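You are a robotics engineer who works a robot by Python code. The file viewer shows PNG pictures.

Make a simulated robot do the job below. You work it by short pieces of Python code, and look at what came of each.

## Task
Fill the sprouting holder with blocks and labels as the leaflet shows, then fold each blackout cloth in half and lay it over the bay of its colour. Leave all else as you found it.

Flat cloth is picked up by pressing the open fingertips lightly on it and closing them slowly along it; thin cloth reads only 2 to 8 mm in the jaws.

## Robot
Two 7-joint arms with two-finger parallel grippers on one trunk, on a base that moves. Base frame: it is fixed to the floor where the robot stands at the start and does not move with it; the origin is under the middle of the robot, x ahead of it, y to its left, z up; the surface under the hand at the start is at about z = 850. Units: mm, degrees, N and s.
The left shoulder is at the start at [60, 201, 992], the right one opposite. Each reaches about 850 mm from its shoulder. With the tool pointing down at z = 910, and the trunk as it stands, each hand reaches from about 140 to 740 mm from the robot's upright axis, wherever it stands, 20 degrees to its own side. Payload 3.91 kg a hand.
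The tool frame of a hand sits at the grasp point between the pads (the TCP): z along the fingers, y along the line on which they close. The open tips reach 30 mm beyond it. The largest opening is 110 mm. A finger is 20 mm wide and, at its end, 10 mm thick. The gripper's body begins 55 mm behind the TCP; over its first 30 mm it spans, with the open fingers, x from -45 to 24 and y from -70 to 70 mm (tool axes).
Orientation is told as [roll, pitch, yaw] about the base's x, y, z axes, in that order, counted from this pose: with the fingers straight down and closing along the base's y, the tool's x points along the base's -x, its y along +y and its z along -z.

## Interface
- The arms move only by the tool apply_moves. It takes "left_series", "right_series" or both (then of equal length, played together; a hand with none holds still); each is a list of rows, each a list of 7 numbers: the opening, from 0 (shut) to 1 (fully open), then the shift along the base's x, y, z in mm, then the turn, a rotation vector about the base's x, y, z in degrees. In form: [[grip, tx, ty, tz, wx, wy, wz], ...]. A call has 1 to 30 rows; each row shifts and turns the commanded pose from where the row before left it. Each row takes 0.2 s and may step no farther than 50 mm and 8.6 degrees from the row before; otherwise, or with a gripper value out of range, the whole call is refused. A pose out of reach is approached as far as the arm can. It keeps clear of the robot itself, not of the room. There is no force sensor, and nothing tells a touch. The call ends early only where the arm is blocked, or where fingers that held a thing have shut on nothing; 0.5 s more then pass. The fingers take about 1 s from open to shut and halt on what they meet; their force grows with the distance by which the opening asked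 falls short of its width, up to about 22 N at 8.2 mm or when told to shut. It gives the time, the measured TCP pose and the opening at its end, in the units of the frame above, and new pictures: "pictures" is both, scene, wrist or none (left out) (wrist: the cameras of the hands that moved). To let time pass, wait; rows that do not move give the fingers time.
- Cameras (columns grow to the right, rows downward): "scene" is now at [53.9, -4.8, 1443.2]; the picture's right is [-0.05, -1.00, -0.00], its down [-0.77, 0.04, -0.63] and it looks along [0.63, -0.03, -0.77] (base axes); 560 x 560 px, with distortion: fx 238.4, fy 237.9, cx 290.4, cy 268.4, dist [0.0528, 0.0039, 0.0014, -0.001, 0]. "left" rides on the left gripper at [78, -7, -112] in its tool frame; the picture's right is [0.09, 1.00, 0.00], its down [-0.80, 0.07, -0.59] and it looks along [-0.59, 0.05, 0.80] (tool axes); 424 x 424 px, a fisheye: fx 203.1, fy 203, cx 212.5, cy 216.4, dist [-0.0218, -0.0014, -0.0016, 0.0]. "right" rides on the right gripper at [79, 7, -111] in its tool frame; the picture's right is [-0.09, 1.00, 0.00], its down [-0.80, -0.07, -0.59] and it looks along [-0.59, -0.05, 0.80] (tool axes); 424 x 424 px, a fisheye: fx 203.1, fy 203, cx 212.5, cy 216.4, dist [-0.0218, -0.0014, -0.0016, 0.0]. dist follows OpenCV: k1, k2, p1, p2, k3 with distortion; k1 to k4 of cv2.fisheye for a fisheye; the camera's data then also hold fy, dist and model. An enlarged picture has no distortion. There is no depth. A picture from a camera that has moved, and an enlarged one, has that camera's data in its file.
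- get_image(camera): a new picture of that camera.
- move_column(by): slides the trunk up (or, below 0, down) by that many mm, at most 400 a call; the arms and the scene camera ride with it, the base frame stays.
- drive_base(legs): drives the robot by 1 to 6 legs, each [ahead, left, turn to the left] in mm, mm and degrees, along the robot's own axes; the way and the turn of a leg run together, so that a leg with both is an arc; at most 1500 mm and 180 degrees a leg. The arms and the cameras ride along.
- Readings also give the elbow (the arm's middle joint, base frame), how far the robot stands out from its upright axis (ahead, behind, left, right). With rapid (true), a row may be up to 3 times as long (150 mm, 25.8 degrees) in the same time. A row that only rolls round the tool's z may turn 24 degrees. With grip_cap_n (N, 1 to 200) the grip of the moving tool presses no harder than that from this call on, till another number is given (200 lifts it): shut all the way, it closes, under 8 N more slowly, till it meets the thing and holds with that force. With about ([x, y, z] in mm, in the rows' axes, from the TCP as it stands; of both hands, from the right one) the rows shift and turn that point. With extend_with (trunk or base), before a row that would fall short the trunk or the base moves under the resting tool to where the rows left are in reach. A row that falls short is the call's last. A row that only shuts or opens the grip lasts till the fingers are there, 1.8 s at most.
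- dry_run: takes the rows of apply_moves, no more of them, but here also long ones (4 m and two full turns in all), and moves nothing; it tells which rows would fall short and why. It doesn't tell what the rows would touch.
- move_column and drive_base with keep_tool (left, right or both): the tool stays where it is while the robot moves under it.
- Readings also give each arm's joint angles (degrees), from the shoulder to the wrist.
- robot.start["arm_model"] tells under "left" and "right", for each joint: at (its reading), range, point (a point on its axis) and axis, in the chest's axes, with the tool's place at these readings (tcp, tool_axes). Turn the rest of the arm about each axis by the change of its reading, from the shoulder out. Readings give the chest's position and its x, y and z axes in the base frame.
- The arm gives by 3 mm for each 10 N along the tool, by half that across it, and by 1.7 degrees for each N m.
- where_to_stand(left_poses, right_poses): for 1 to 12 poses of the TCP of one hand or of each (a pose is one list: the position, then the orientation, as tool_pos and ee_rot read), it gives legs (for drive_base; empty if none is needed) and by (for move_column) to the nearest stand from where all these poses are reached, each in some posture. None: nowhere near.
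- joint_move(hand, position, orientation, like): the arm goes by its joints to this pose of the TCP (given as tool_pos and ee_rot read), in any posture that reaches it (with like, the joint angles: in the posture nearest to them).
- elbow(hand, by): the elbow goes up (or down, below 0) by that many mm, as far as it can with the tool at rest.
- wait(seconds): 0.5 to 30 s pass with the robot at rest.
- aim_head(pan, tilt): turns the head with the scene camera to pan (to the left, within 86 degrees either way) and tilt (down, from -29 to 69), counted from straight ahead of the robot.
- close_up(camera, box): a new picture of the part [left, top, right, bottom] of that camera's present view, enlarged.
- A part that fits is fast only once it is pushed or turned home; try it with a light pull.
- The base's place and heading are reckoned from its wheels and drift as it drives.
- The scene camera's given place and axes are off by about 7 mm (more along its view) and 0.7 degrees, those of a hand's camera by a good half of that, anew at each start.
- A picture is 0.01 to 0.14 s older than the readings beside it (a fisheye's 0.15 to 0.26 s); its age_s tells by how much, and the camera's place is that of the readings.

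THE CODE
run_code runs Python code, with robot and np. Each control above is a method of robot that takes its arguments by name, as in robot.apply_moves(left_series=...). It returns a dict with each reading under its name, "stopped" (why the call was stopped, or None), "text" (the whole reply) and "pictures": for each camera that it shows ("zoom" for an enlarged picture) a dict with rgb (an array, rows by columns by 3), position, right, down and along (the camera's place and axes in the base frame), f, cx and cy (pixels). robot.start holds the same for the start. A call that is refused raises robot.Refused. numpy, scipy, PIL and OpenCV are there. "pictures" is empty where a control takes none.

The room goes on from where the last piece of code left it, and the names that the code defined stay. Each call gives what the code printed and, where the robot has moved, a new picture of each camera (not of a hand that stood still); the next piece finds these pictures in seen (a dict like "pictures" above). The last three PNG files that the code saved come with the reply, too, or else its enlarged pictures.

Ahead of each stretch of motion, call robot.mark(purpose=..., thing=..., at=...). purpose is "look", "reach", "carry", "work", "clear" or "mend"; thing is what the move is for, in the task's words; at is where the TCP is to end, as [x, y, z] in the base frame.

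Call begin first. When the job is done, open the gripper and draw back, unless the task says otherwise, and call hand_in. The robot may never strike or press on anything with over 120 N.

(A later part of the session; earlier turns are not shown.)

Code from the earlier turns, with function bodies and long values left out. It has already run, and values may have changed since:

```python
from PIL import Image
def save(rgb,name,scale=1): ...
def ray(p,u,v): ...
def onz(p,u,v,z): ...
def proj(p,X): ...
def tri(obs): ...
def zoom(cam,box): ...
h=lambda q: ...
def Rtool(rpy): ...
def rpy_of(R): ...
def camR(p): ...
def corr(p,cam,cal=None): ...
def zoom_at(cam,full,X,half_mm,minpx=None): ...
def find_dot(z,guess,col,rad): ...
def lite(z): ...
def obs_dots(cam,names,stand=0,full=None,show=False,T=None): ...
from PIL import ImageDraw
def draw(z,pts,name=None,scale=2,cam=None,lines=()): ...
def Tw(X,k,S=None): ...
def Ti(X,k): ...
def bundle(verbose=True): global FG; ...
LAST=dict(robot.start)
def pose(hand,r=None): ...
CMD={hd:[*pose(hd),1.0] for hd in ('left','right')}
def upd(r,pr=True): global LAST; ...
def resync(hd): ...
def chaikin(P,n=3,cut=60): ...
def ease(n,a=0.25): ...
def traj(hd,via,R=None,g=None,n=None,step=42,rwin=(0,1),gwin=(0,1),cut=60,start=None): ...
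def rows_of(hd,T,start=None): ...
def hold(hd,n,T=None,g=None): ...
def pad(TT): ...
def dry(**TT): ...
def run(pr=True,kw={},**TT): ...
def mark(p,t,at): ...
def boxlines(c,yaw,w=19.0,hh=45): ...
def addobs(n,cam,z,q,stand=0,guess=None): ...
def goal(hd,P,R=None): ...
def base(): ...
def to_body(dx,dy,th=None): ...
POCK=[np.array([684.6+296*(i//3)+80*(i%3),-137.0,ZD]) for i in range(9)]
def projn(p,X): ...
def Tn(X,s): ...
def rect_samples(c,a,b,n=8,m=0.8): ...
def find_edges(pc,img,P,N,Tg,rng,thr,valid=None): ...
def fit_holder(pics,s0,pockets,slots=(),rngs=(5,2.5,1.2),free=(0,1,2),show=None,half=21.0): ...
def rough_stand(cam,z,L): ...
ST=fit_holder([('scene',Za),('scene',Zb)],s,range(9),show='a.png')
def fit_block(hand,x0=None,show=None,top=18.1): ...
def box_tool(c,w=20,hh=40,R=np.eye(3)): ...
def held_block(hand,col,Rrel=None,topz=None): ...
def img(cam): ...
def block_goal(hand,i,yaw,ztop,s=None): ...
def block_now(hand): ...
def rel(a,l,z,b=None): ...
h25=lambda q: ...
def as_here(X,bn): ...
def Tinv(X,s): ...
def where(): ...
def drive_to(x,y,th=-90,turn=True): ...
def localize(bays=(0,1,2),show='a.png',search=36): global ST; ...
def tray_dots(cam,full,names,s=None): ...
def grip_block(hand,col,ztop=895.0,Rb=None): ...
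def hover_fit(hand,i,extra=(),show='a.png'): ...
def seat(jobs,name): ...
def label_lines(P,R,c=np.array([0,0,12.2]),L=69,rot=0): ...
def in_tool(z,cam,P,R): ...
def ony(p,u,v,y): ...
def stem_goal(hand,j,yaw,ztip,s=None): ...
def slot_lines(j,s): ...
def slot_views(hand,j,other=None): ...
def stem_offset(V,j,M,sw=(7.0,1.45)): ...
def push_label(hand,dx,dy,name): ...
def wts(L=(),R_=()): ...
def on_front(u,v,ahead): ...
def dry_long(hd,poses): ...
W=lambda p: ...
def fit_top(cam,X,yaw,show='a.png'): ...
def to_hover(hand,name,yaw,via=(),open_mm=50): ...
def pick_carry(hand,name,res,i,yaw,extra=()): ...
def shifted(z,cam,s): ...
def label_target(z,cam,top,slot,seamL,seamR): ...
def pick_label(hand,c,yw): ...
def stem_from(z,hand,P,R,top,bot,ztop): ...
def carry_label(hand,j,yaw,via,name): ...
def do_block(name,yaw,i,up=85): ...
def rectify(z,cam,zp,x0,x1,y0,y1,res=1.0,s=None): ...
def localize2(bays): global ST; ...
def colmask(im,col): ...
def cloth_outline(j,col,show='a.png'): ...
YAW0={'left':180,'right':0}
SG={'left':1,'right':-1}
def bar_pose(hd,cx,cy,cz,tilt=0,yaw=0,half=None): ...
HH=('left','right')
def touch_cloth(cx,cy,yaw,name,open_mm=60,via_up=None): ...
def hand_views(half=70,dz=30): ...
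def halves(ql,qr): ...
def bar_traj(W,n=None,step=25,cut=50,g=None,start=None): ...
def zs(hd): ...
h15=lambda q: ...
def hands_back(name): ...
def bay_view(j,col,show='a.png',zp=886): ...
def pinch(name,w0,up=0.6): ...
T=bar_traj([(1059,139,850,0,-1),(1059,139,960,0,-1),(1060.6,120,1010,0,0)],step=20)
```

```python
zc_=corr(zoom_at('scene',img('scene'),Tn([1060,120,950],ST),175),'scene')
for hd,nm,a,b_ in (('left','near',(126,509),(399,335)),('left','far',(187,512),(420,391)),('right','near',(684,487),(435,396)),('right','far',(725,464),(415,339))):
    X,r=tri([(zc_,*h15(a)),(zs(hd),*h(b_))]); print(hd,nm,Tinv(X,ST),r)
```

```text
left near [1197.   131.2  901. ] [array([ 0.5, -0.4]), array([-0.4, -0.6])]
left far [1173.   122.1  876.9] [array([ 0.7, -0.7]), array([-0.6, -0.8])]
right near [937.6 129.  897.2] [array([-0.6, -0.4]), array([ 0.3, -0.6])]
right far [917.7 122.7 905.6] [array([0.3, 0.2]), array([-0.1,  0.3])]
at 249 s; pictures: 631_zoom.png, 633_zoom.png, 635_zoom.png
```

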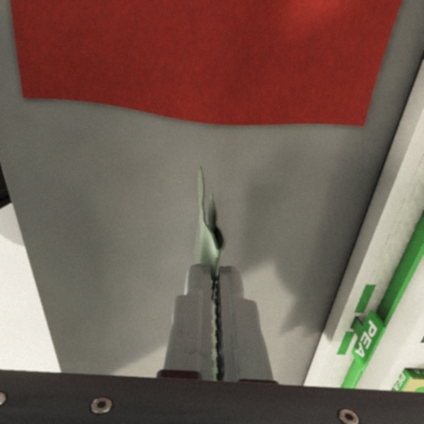

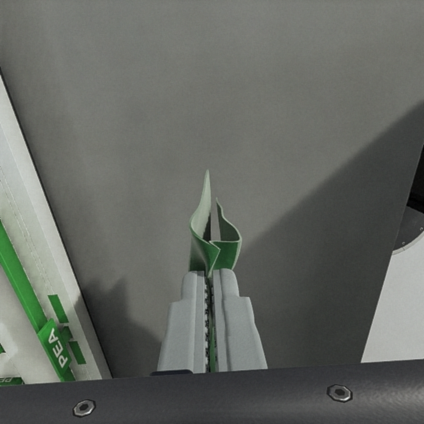

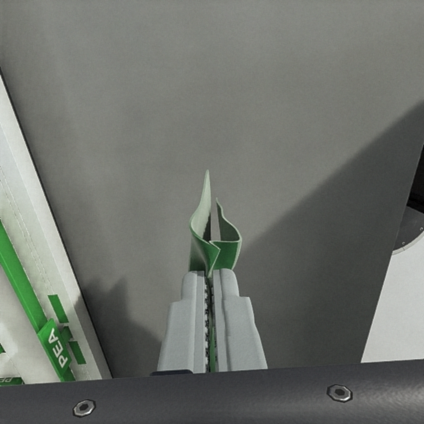

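```python
cx=1060.6
T=bar_traj([(cx,120,1010,0,0),(cx,50,1080,0,0),(cx,-150,1080,10,0),(cx,-203,1022,15,0)],step=28,cut=45)
r=dry(**T)
if 'every row' in r['text']:
    mark('carry','green cloth',bar_pose('left',cx,-89,909,35)[0]); run(**T)
    T=bar_traj([(cx,-203,1022,15,0),(cx,-205,998,15,0),(cx,-178,971,20,0),(cx,-130,934,29,0),(cx,-89,909,35,0)],step=14,cut=20)
    r=dry(**T)
    if 'every row' in r['text']:
        mark('work','green cloth',T['left'][-1][0]); run(**T)
        hand_views(90,70)
        save(zoom_at('scene',img('scene'),Tn([cx,-137,900],ST),175)['rgb'],'c.png',1.5)
```

```text
dry 17 rows: every row is in reach
t 252.5 stopped None base [1070.7, 526.9, -89.6] chest [1066.4, 522.9, 1141.7]
  left [1188.6, -187.9, 1049.9] [15.0, 0.0, 179.9] w 2.3 q [-9.1, 64.6, 5.3, 38.7, -29.2, 67.3, -73.0] elb [1273.0, 166.0, 1295.0]
  right [979.2, -187.7, 1050.8] [-15.1, 0.0, 0.1] w 2.3 q [-8.5, 66.9, 16.3, 37.0, -40.4, 70.2, -67.1] elb [864.0, 158.0, 1282.0]
  err left [-0.5 -0.6 -0.7] [ 0.   0.  -0.1]
  err right [-0.2 -0.3 -0.6] [-0.1 -0.   0.1]
dry 16 rows: every row is in reach
t 257.0 stopped None base [1070.7, 526.9, -89.6] chest [1066.3, 523.6, 1142.0]
  left [1189.3, -64.1, 932.6] [34.9, -0.1, -179.9] w 2.3 q [-34.3, 58.9, -36.0, 99.4, -43.4, -3.0, -30.8] elb [1176.0, 228.0, 1362.0]
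  right [979.7, -64.3, 933.3] [-35.0, 0.1, -0.1] w 2.3 q [-31.0, 57.3, -25.3, 97.9, -96.0, 7.7, 20.1] elb [941.0, 222.0, 1364.0]
  err left [ 0.1 -0.2 -0.6] [0.1 0.1 0.1]
  err right [ 0.3 -0.4 -0.7] [ 0.   0.1 -0.1]
at 260 s; pictures: scene, right, left, a.png, b.png, c.png
```

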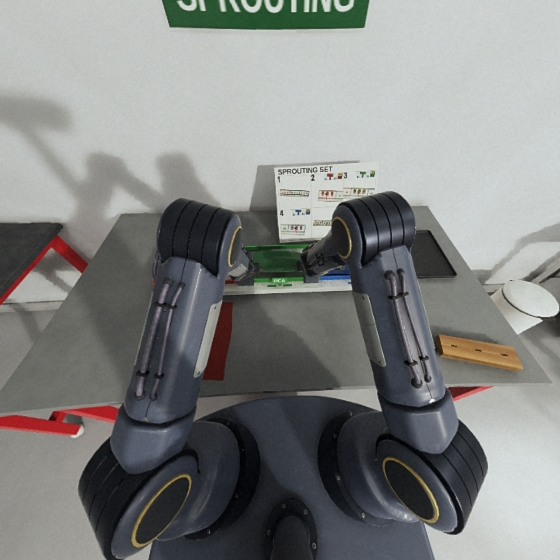

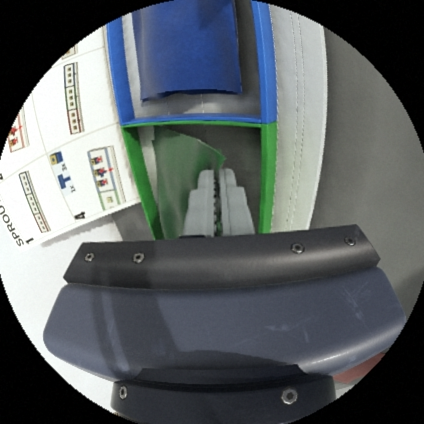

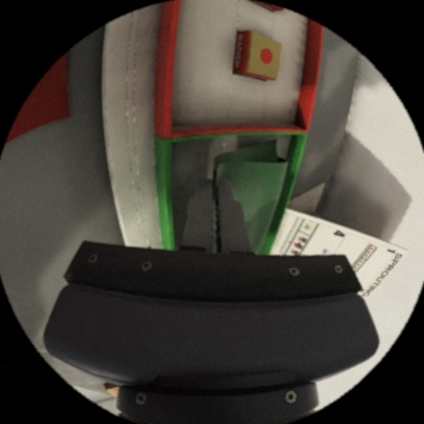

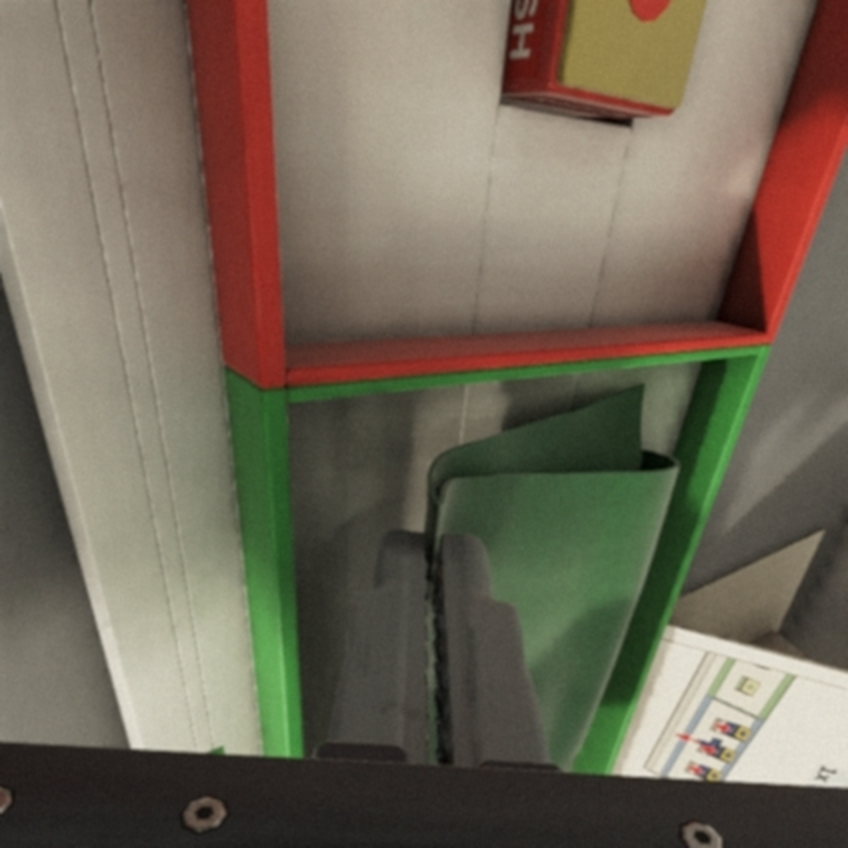

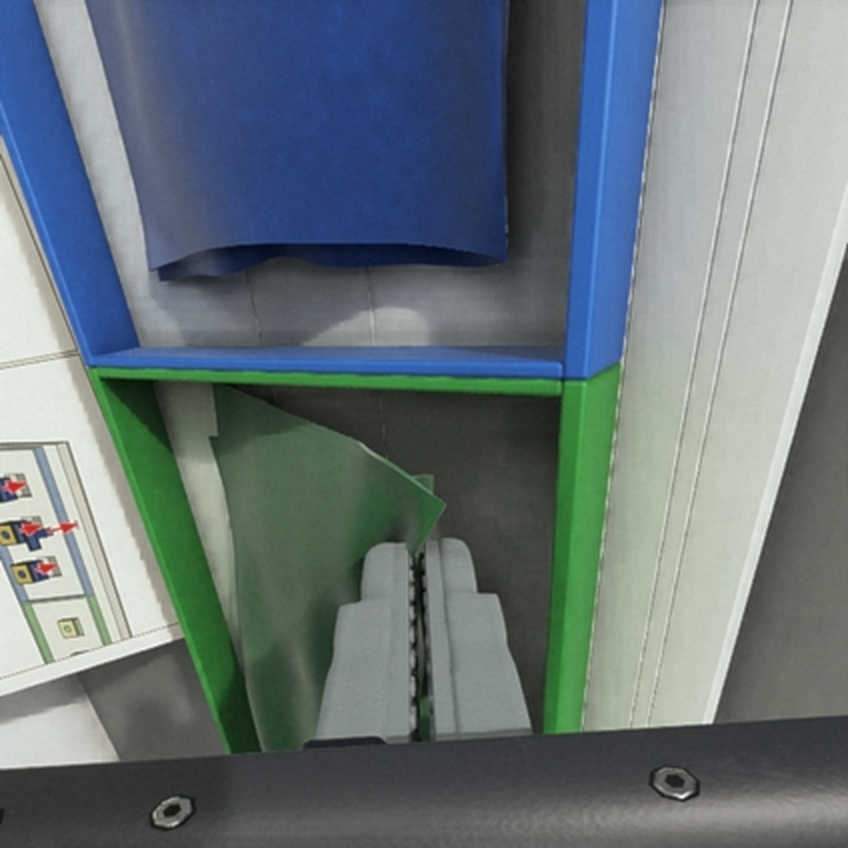

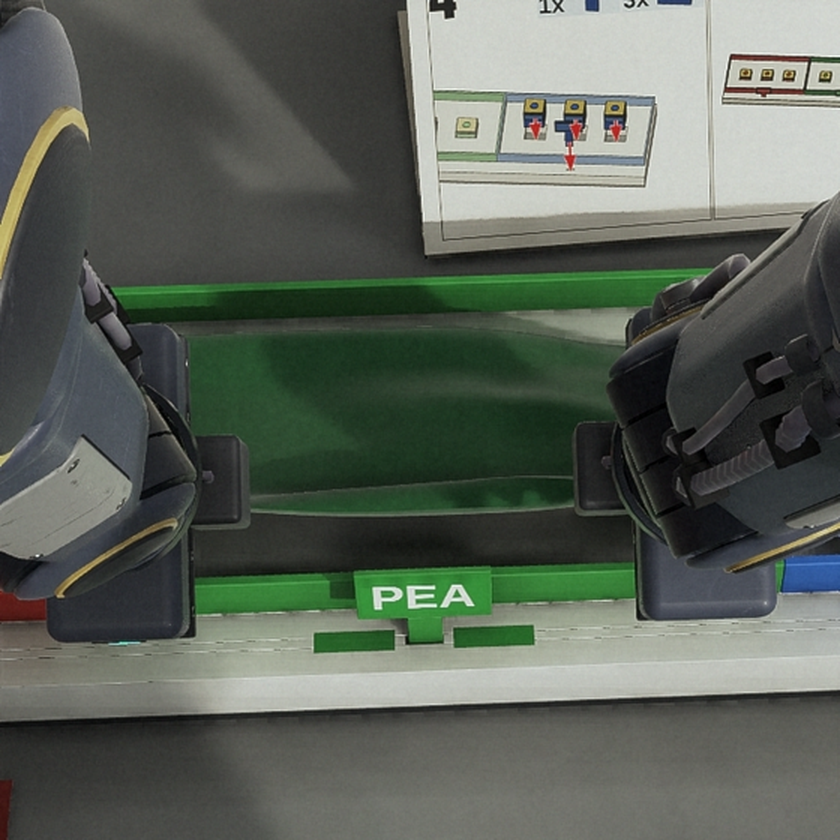

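```python
pl_=zs('left')
for zt in (881,886,891): print(zt,'lower corner',Tinv(onz(pl_,*h((643,385)),zt),ST),'curl',Tinv(onz(pl_,*h((679,463)),zt),ST),'curl low',Tinv(onz(pl_,*h((645,452)),zt),ST))
zc_=corr(zoom_at('scene',img('scene'),Tn([cx,-137,900],ST),175),'scene')
for zt in (881,886,891): print(zt,[Tinv(onz(zc_,*h15(q),zt),ST) for q in [(190,337),(400,328),(620,345)]])
fl=img('left'); z=zoom_at('left',fl,Tn([1178,-195,885],ST),35); a=z['rgb']/255.; save(255*a**0.7,'a.png',2.5)
```

```text
881 lower corner [1193.9 -191.6  881. ] curl [1163.1 -226.8  881. ] curl low [1170.4 -203.3  881. ]
886 lower corner [1195.7 -184.6  886. ] curl [1166.  -218.6  886. ] curl low [1173.1 -195.9  886. ]
891 lower corner [1197.5 -177.6  891. ] curl [1168.9 -210.3  891. ] curl low [1175.7 -188.5  891. ]
881 [array([1165.2, -208.9,  881. ]), array([1069. , -210.6,  881. ]), array([ 968.7, -195.8,  881. ])]
886 [array([1164.3, -204.2,  886. ]), array([1068.8, -205.8,  886. ]), array([ 969.2, -191.1,  886. ])]
891 [array([1163.4, -199.5,  891. ]), array([1068.6, -201.1,  891. ]), array([ 969.7, -186.5,  891. ])]
at 260 s; pictures: a.png
```

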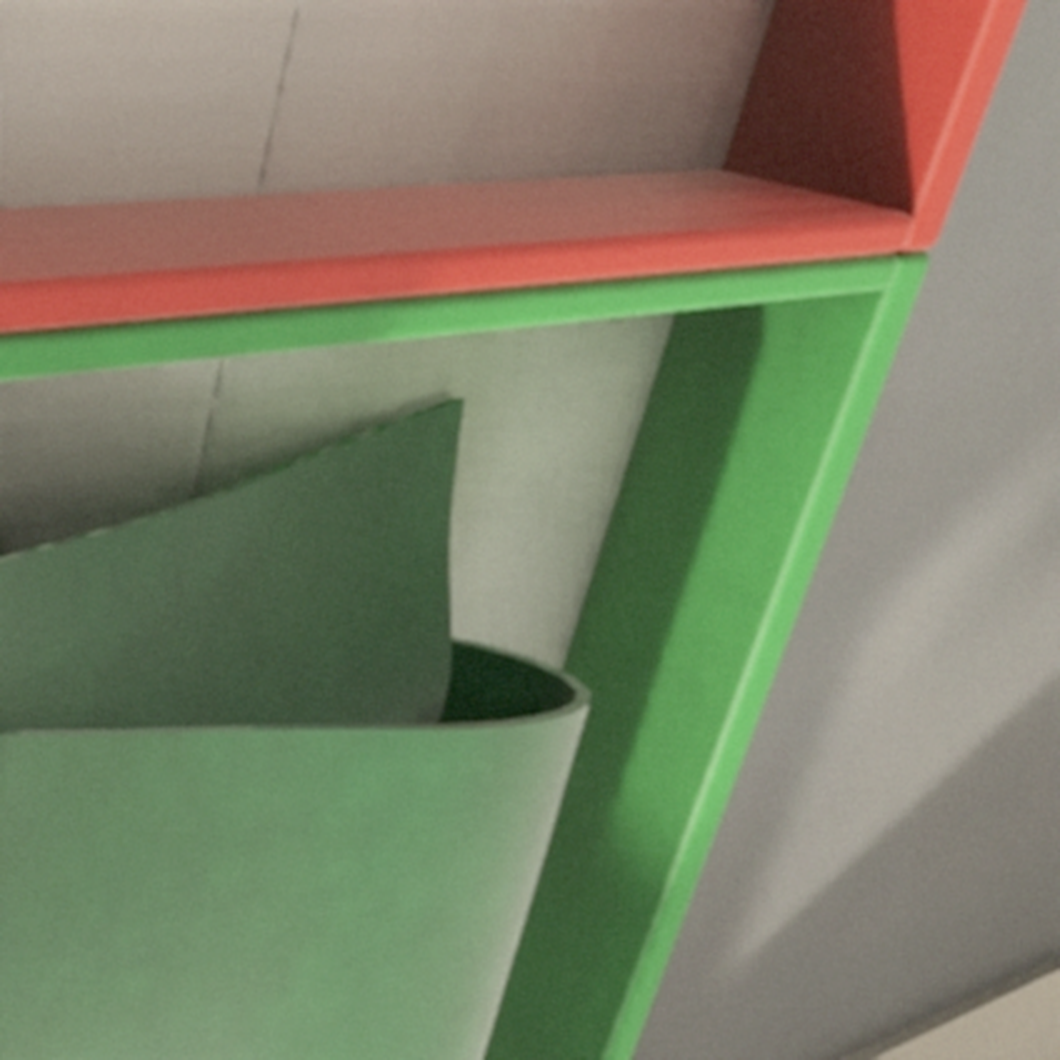

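```python
T=bar_traj([(cx,-89,909,35,0),(cx,-140,950,26,0),(cx,-195,1012,14,0),(cx,-212,1030,12,0)],step=22,cut=20)
r=dry(**T)
if 'every row' in r['text']:
    mark('mend','green cloth',T['left'][-1][0]); run(**T)
    hand_views(90,70)
    save(zoom_at('scene',img('scene'),Tn([cx,-170,930],ST),175)['rgb'],'c.png',1.5)
```

```text
dry 11 rows: every row is in reach
t 263.0 stopped None base [1070.7, 526.9, -89.6] chest [1066.4, 522.7, 1142.5]
  left [1189.6, -197.9, 1057.5] [12.1, -0.1, 179.9] w 2.3 q [-9.1, 70.4, 7.6, 25.4, -29.5, 76.9, -76.5] elb [1261.0, 153.0, 1266.0]
  right [979.4, -198.4, 1058.7] [-12.2, 0.2, 0.1] w 2.3 q [-10.2, 73.4, 17.3, 21.8, -39.6, 79.8, -72.6] elb [887.0, 147.0, 1253.0]
  err left [ 0.5 -0.1 -1.4] [-0.1  0.1 -0.1]
  err right [ 0.  -0.5 -1. ] [-0.2  0.2  0.1]
at 263 s; pictures: scene, right, left, a.png, b.png, c.png
```

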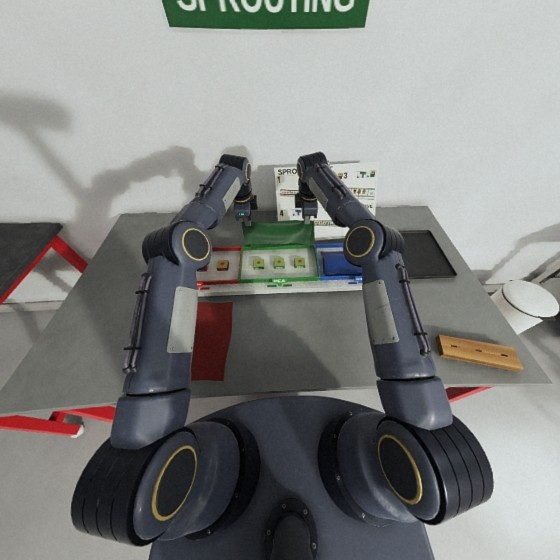

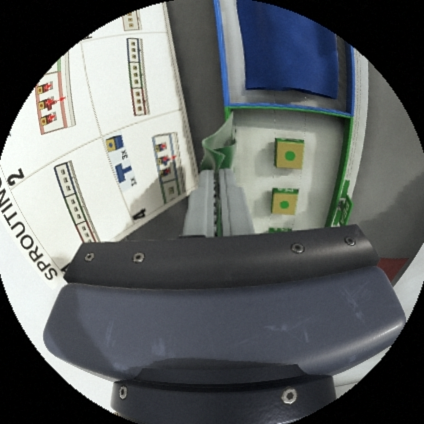

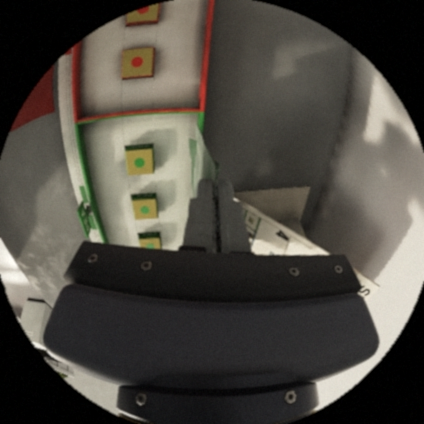

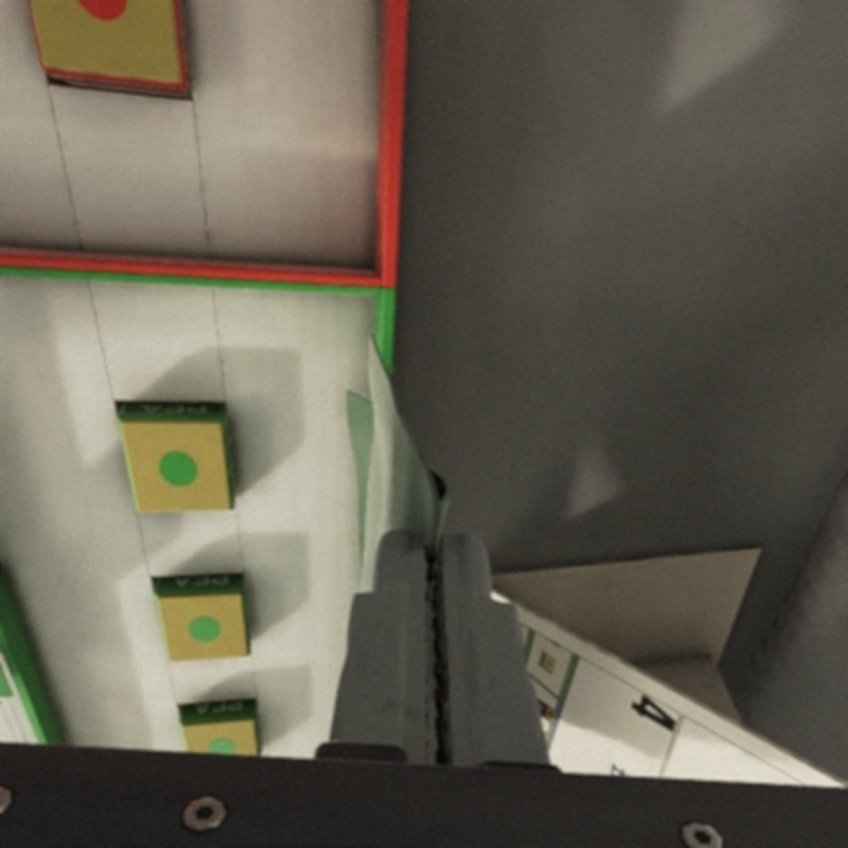

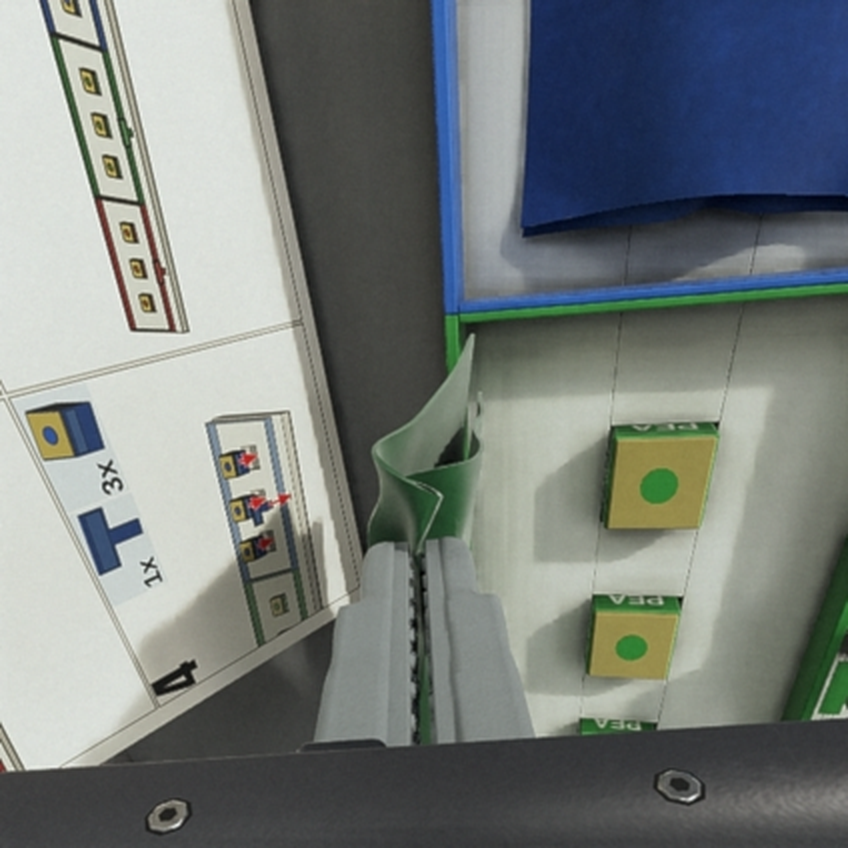

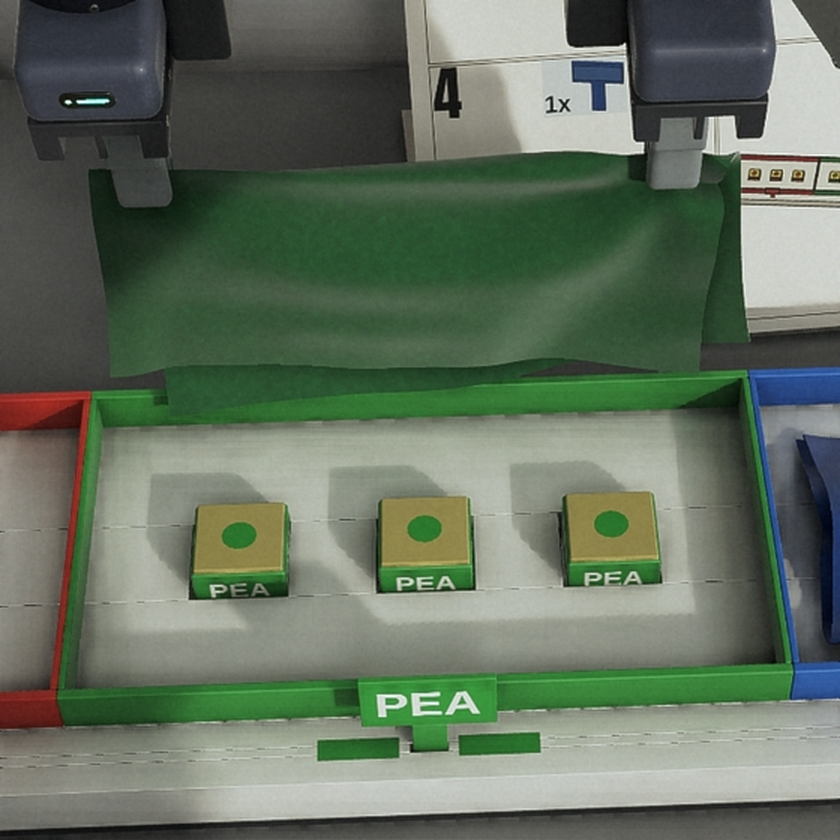

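```python
T=bar_traj([(cx,-212,1030,12,0),(cx,-216,1042,16,0),(cx,-236,1040,22,0),(cx,-237,996,22,0),(cx,-190,982,24,0),(cx,-132,938,30,0),(cx,-89,909,35,0)],step=15,cut=14)
r=dry(**T)
if 'every row' in r['text']:
    mark('mend','green cloth',T['left'][-1][0]); run(**T)
    hand_views(90,70)
    save(zoom_at('scene',img('scene'),Tn([cx,-137,900],ST),175)['rgb'],'c.png',1.5)
```

```text
dry 22 rows: every row is in reach
t 268.9 stopped None base [1070.7, 526.9, -89.6] chest [1066.3, 523.6, 1142.1]
  left [1188.8, -63.9, 932.3] [35.0, -0.1, 180.0] w 2.3 q [-34.8, 59.2, -36.5, 99.5, -45.1, -3.4, -28.8] elb [1173.0, 228.0, 1362.0]
  right [979.1, -64.5, 932.9] [-35.0, 0.0, -0.1] w 2.3 q [-40.3, 62.5, -39.2, 97.9, -77.5, -2.8, 9.9] elb [995.0, 237.0, 1355.0]
  err left [-0.4 -0.  -0.9] [0.  0.1 0. ]
  err right [-0.3 -0.6 -1.1] [-0.   0.  -0.1]
at 269 s; pictures: scene, right, left, a.png, b.png, c.png
```

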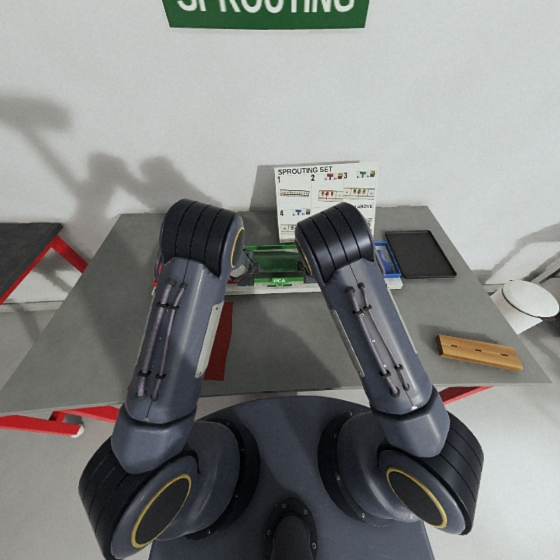

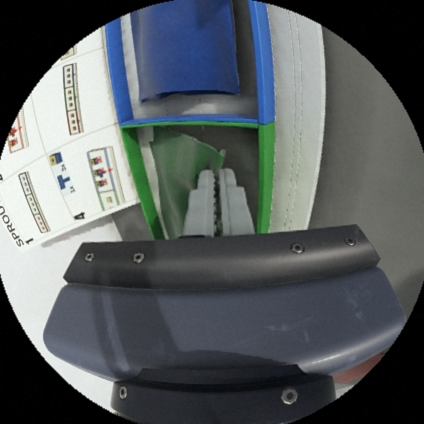

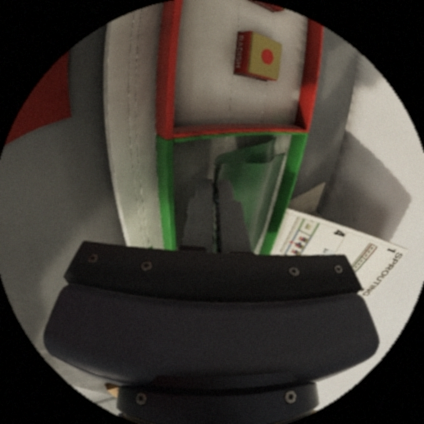

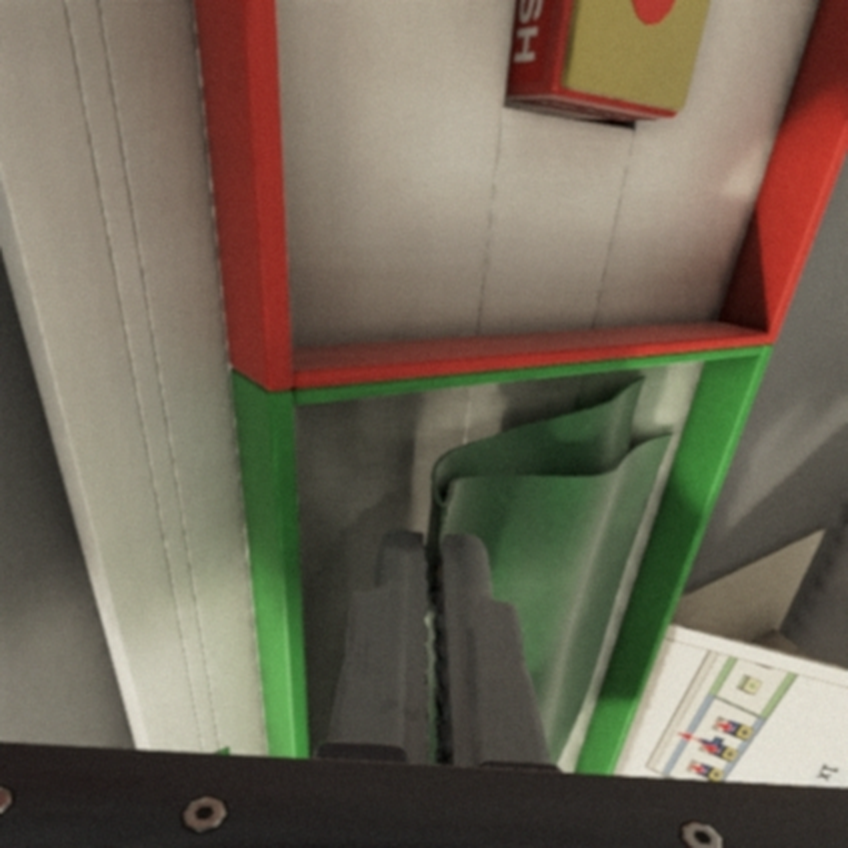

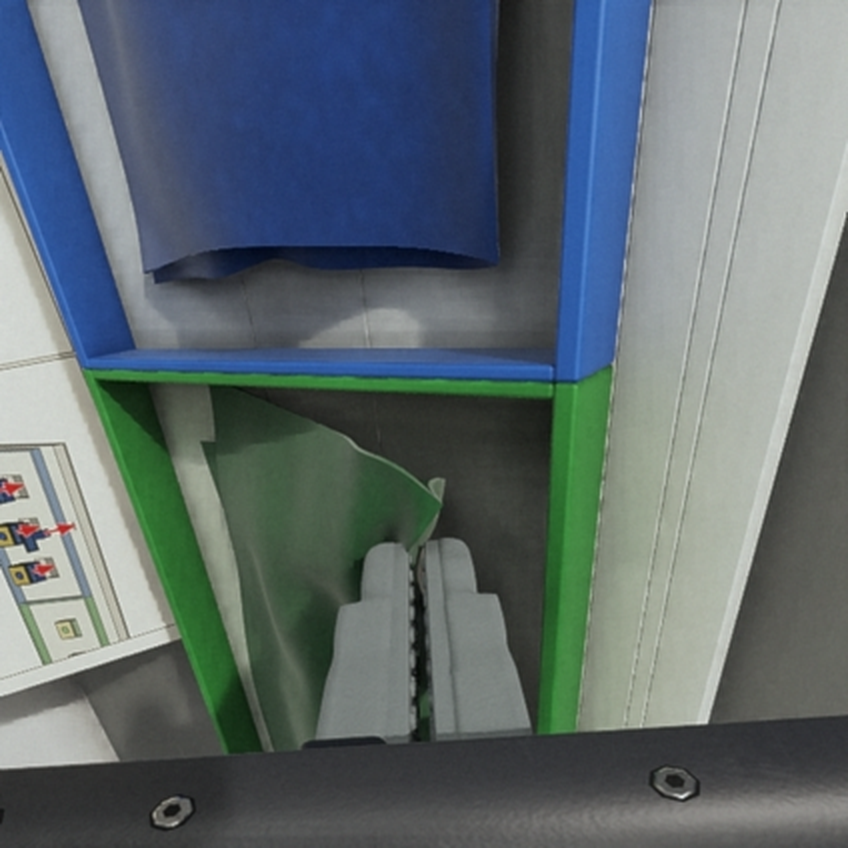

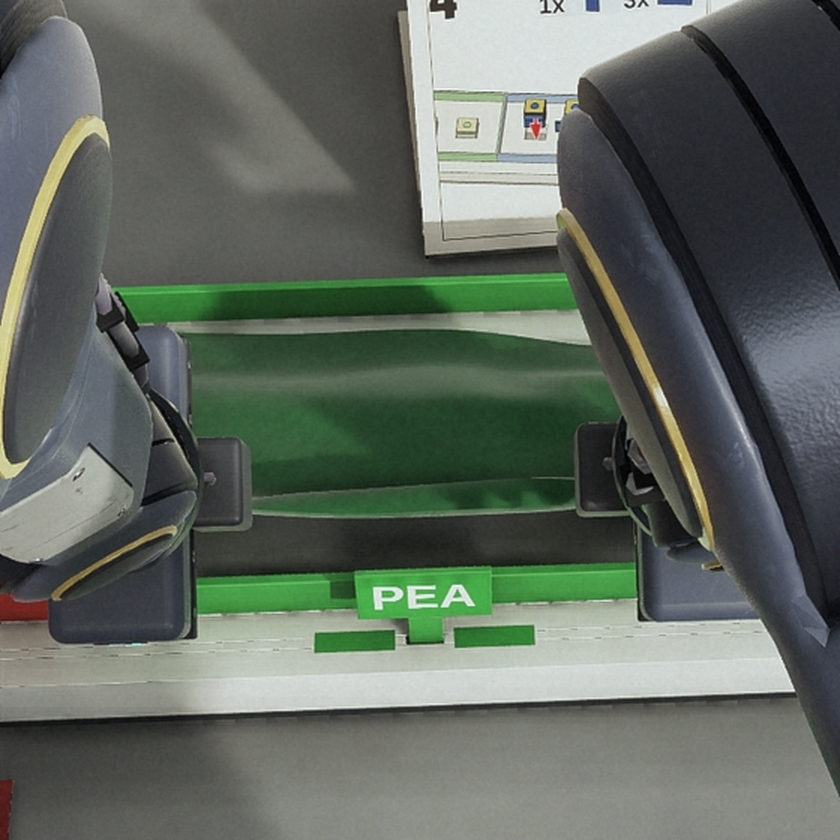

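```python
mark('clear','green cloth',bar_pose('left',cx,30,985,8,0,160)[0])
run(pr=False,**{hd:hold(hd,1,g=18/110) for hd in HH}); print([LAST[hd+'_width'] for hd in HH])
T=bar_traj([(cx,-89,909,35,0),(cx,-55,952,33,0),(cx,-25,985,22,0,120),(cx,40,985,5,0,165)],step=26,cut=20); run(**T)
z=bay_view(1,'G'); save(z['rgb'],'b.png',2)
```

```text
[18.3, 18.3]
t 272.3 stopped None base [1070.7, 526.9, -89.6] chest [1066.3, 524.1, 1142.1]
  left [1248.8, 50.5, 1014.2] [5.1, 0.2, -180.0] w 18.3 q [-7.3, 32.0, -0.7, 103.2, -29.1, 45.5, -63.7] elb [1346.0, 290.0, 1419.0]
  right [919.0, 50.6, 1015.0] [-5.1, -0.1, -0.1] w 18.3 q [-3.3, 33.9, 9.9, 102.9, -36.1, 48.3, -53.5] elb [780.0, 277.0, 1410.0]
  err left [-0.5  0.  -0.3] [-0.1 -0.2  0. ]
  err right [-0.5  0.1 -0.3] [-0.1 -0.1 -0.1]
at 272 s; pictures: scene, right, left, a.png, b.png
```

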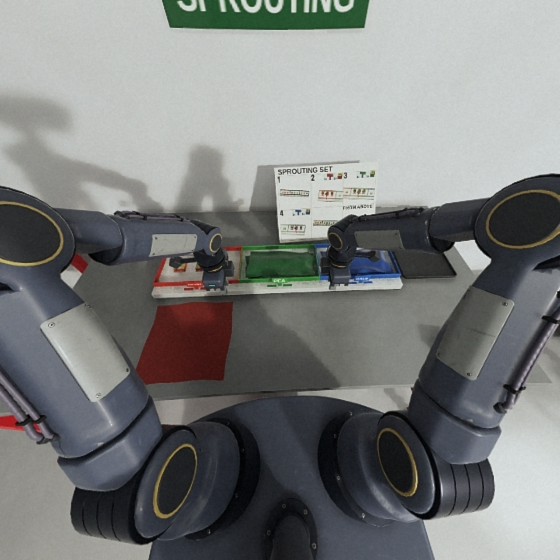

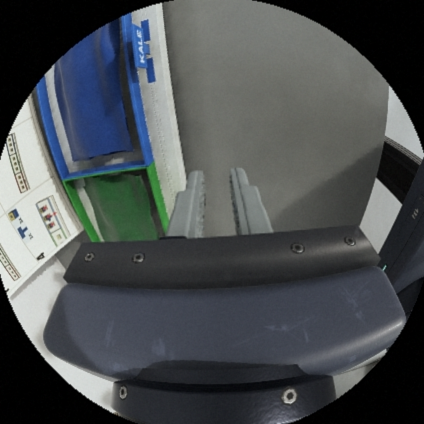

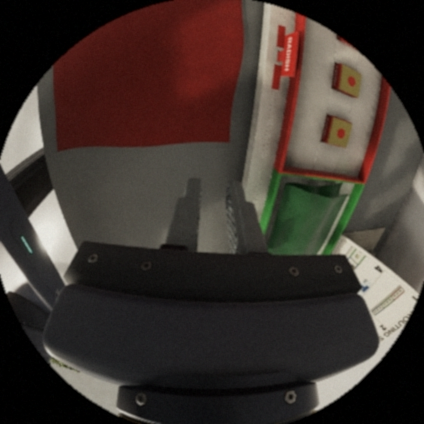

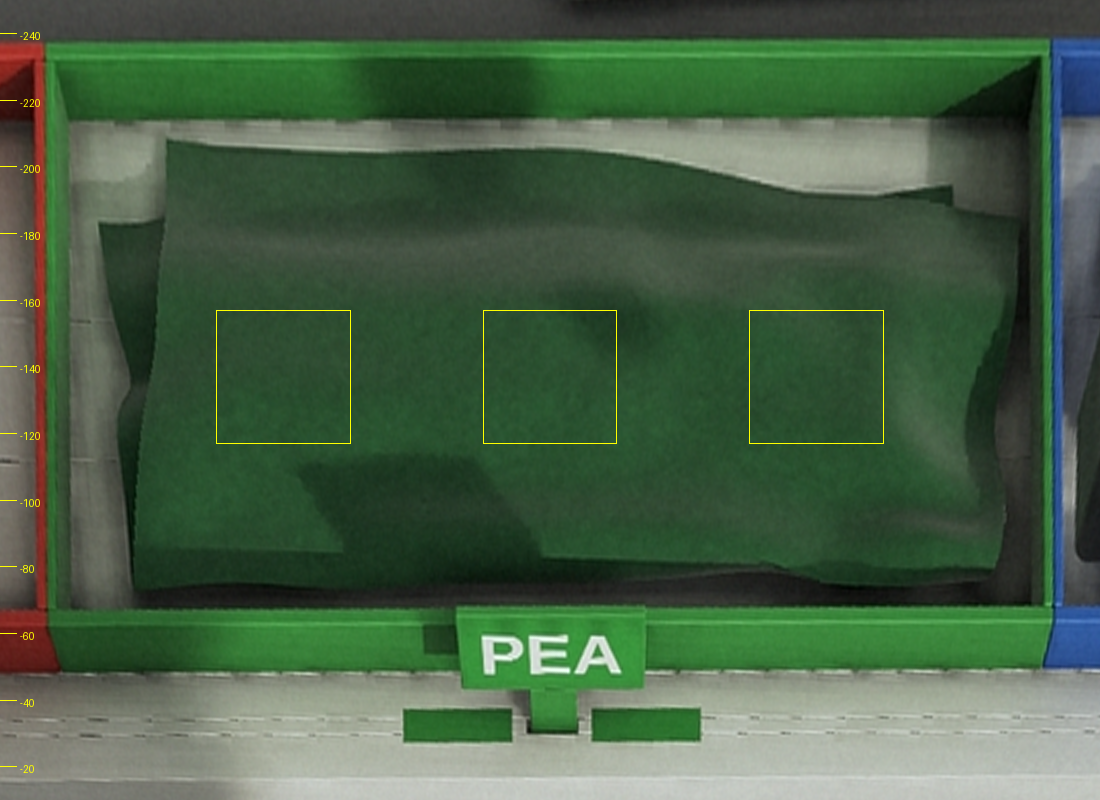

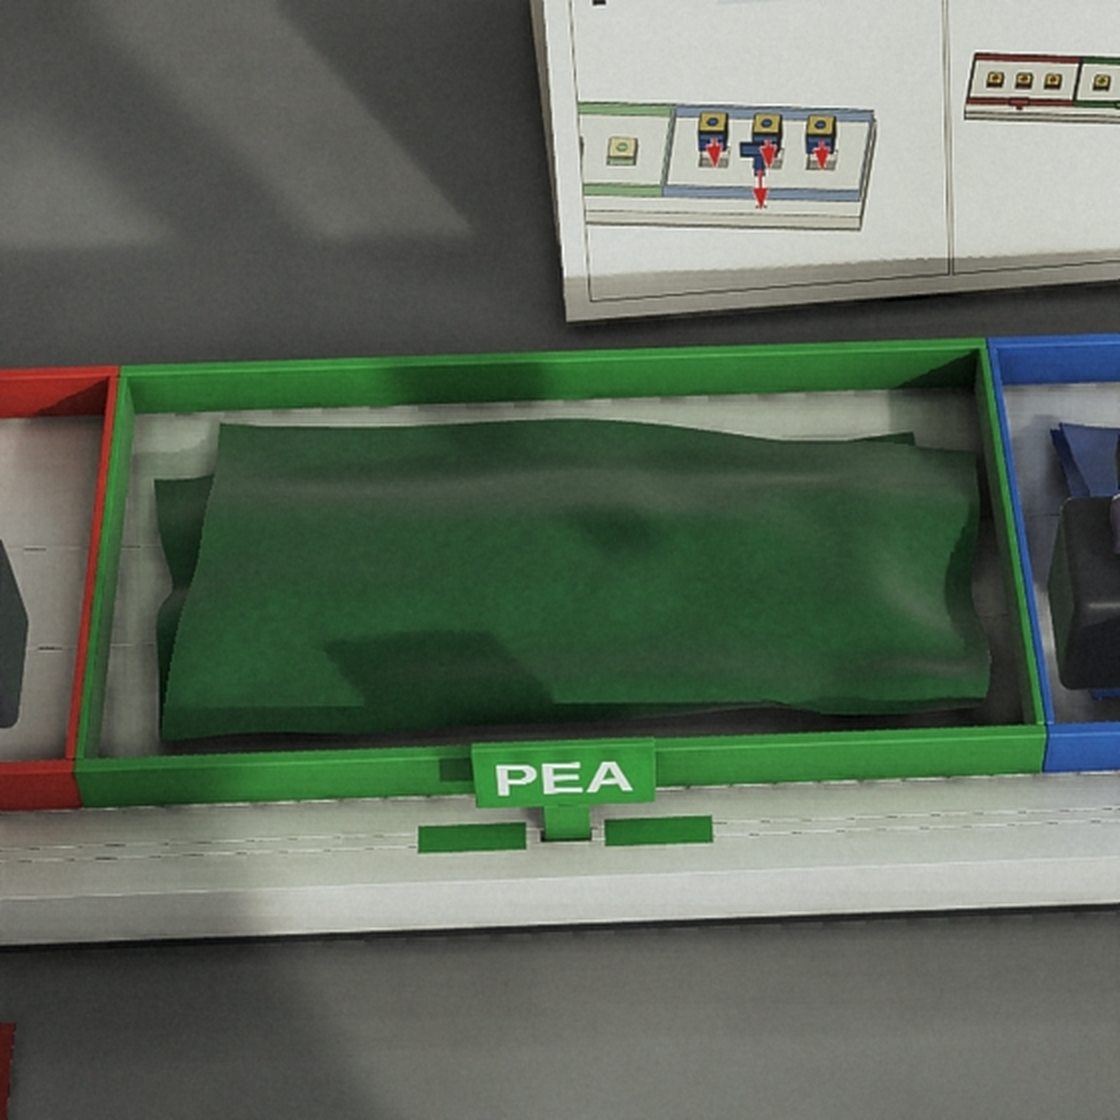

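```python
def tip_pose(hd,x,y,z,yaw=0):
    R=Rtool([0,0,YAW0[hd]+yaw+ST[2]]); return Tn([x,y,z],ST)-30*R[:,2],R
g=goal('left',*tip_pose('left',1137,-147,904))
T=traj('left',[g[0]+[20,40,65],g[0]+[0,0,25],g[0]],g[1],g=0.0,cut=25,step=30)
r=dry(left=T)
if 'every row' in r['text']:
    mark('mend','green cloth',g[0]); run(left=T); e0=pose('left')[0]-CMD['left'][0]
    for k in range(5):
        run(pr=False,left=traj('left',CMD['left'][0]+[0,0,-3.5 if k==0 else -1.2],n=1)); lag=(pose('left')[0]-CMD['left'][0]-e0); print(LAST['left_tool_pos'],lag)
        if lag[2]>0.8: break
def end_view(hd,j,name):
    x=POCK[3*j+1][0]+SG[hd]*125; z=zoom_at(hd,img(hd),Tn([x,-140,885],ST),85)
    im,XX,YY=rectify(z,hd,882,x-45,x+35,-225,-50,0.2); I=Image.fromarray((255*(im/255.)**0.7).astype(np.uint8)); d=ImageDraw.Draw(I)
    for y in range(-220,-50,10): d.line([(0,(y+225)*5),(12,(y+225)*5)],fill=(255,255,0)); d.text((14,(y+225)*5-5),str(y),fill=(255,255,0))
    for xx in range(int(x-40)//10*10,int(x+35),10): d.line([((x+35-xx)*5,0),((x+35-xx)*5,10)],fill=(255,255,0)); d.text(((x+35-xx)*5-10,11),str(xx),fill=(255,255,0))
    I.save(name)
end_view('left',1,'a.png')
```

```text
dry 11 rows: every row is in reach
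t 275.0 stopped None base [1070.7, 526.9, -89.6] chest [1066.0, 523.4, 1142.1]
  left [1161.1, -138.9, 932.8] [-0.1, 0.1, -179.9] w 0.0 q [-8.7, 75.1, 2.9, 38.9, -24.0, 71.1, -71.8] elb [1253.0, 144.0, 1241.0]
  right [918.8, 50.5, 1014.8] [-5.1, -0.1, -0.1] w 18.3 q [-3.4, 33.8, 9.9, 103.1, -36.1, 48.3, -53.4] elb [780.0, 277.0, 1410.0]
  err left [ 0.1  0.1 -1.5] [ 0.  -0.3  0.2]
[1160.8, -139.2, 929.9] [-0.3 -0.3  0.6]
[1160.5, -139.1, 928.5] [-0.6 -0.2  0.4]
[1160.1, -138.5, 927.7] [-1.   0.4  0.8]
at 277 s; pictures: scene, left, a.png
```

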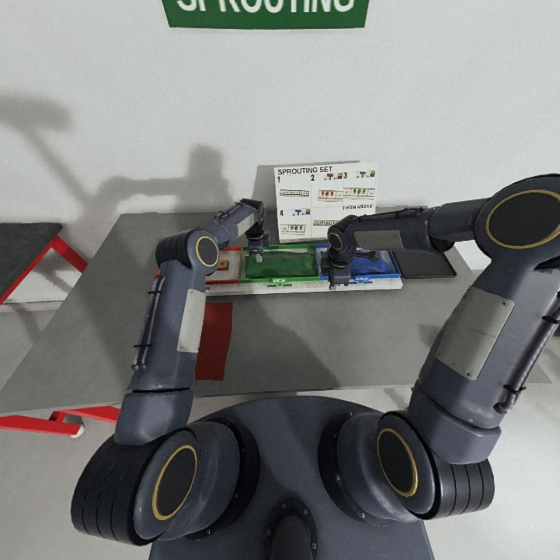

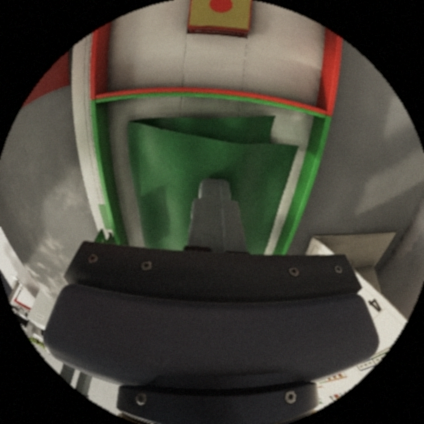

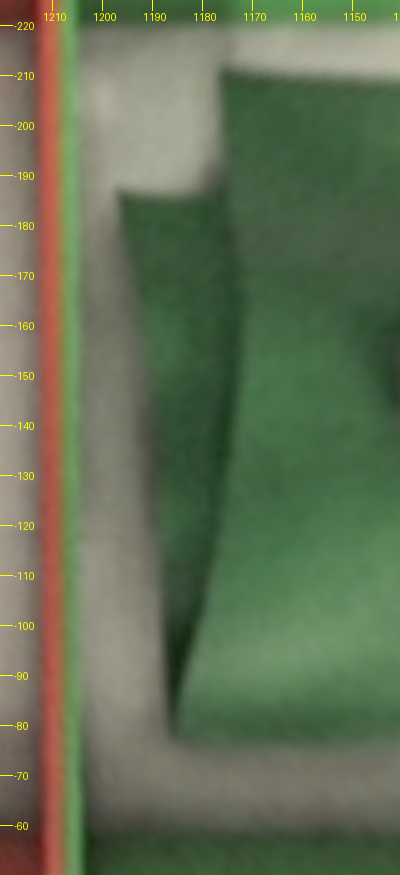

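```python
run(pr=False,left=traj('left',CMD['left'][0]+[5,10,-0.6],n=4)); print(LAST['left_tool_pos'],pose('left')[0]-CMD['left'][0]-e0)
end_view('left',1,'a.png'); z=bay_view(1,'G','b.png')
```

```text
[1165.5, -129.0, 927.3] [-0.6 -0.1  1. ]
at 278 s; pictures: scene, left, a.png, b.png
```

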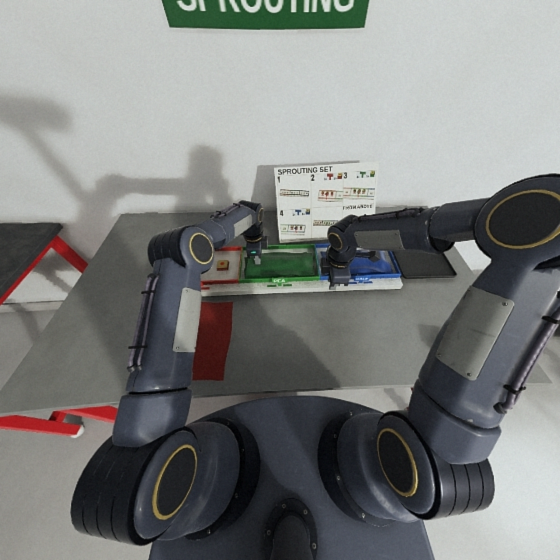

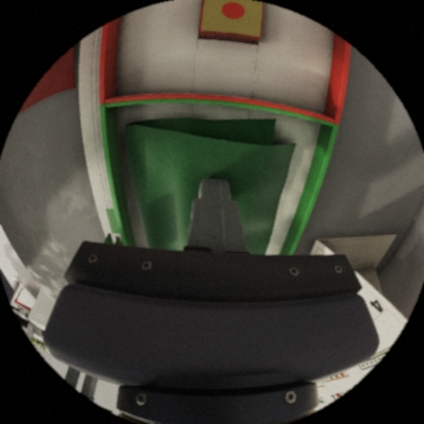

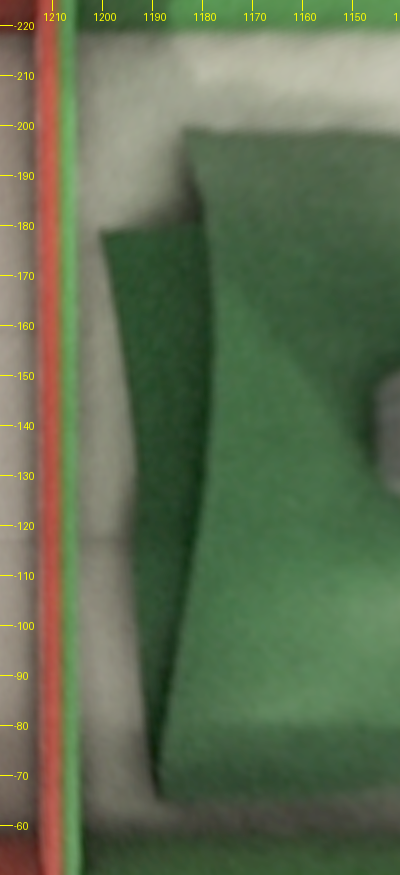

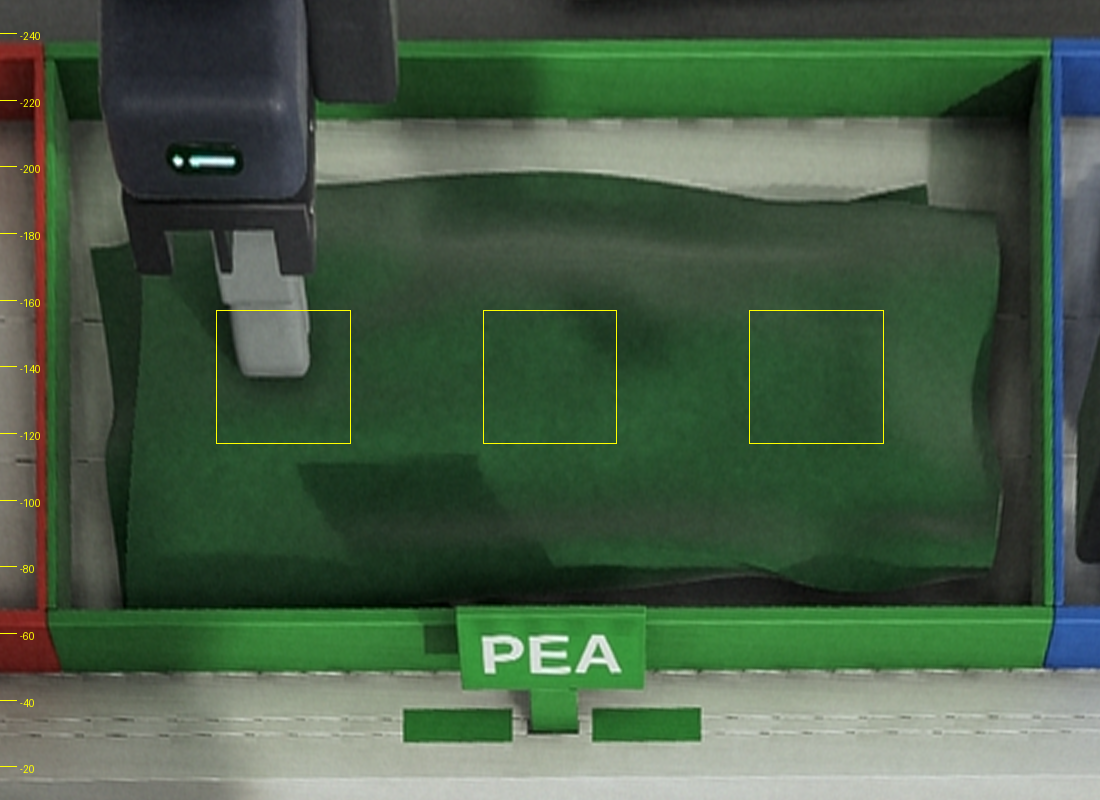

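```python
import inspect
z=bay_view(1,'G','a.png')
end_view('left',1,'b.png')
save(img('scene')['rgb'],'c.png',2)
print(LAST['left_tool_pos'],LAST['right_tool_pos'],CMD['left'][0],e0)
```

```text
[1165.5, -129.0, 927.3] [918.8, 50.4, 1014.8] [1166.  -129.   927.8] [ 0.1  0.1 -1.5]
at 278 s; pictures: a.png, b.png, c.png
```

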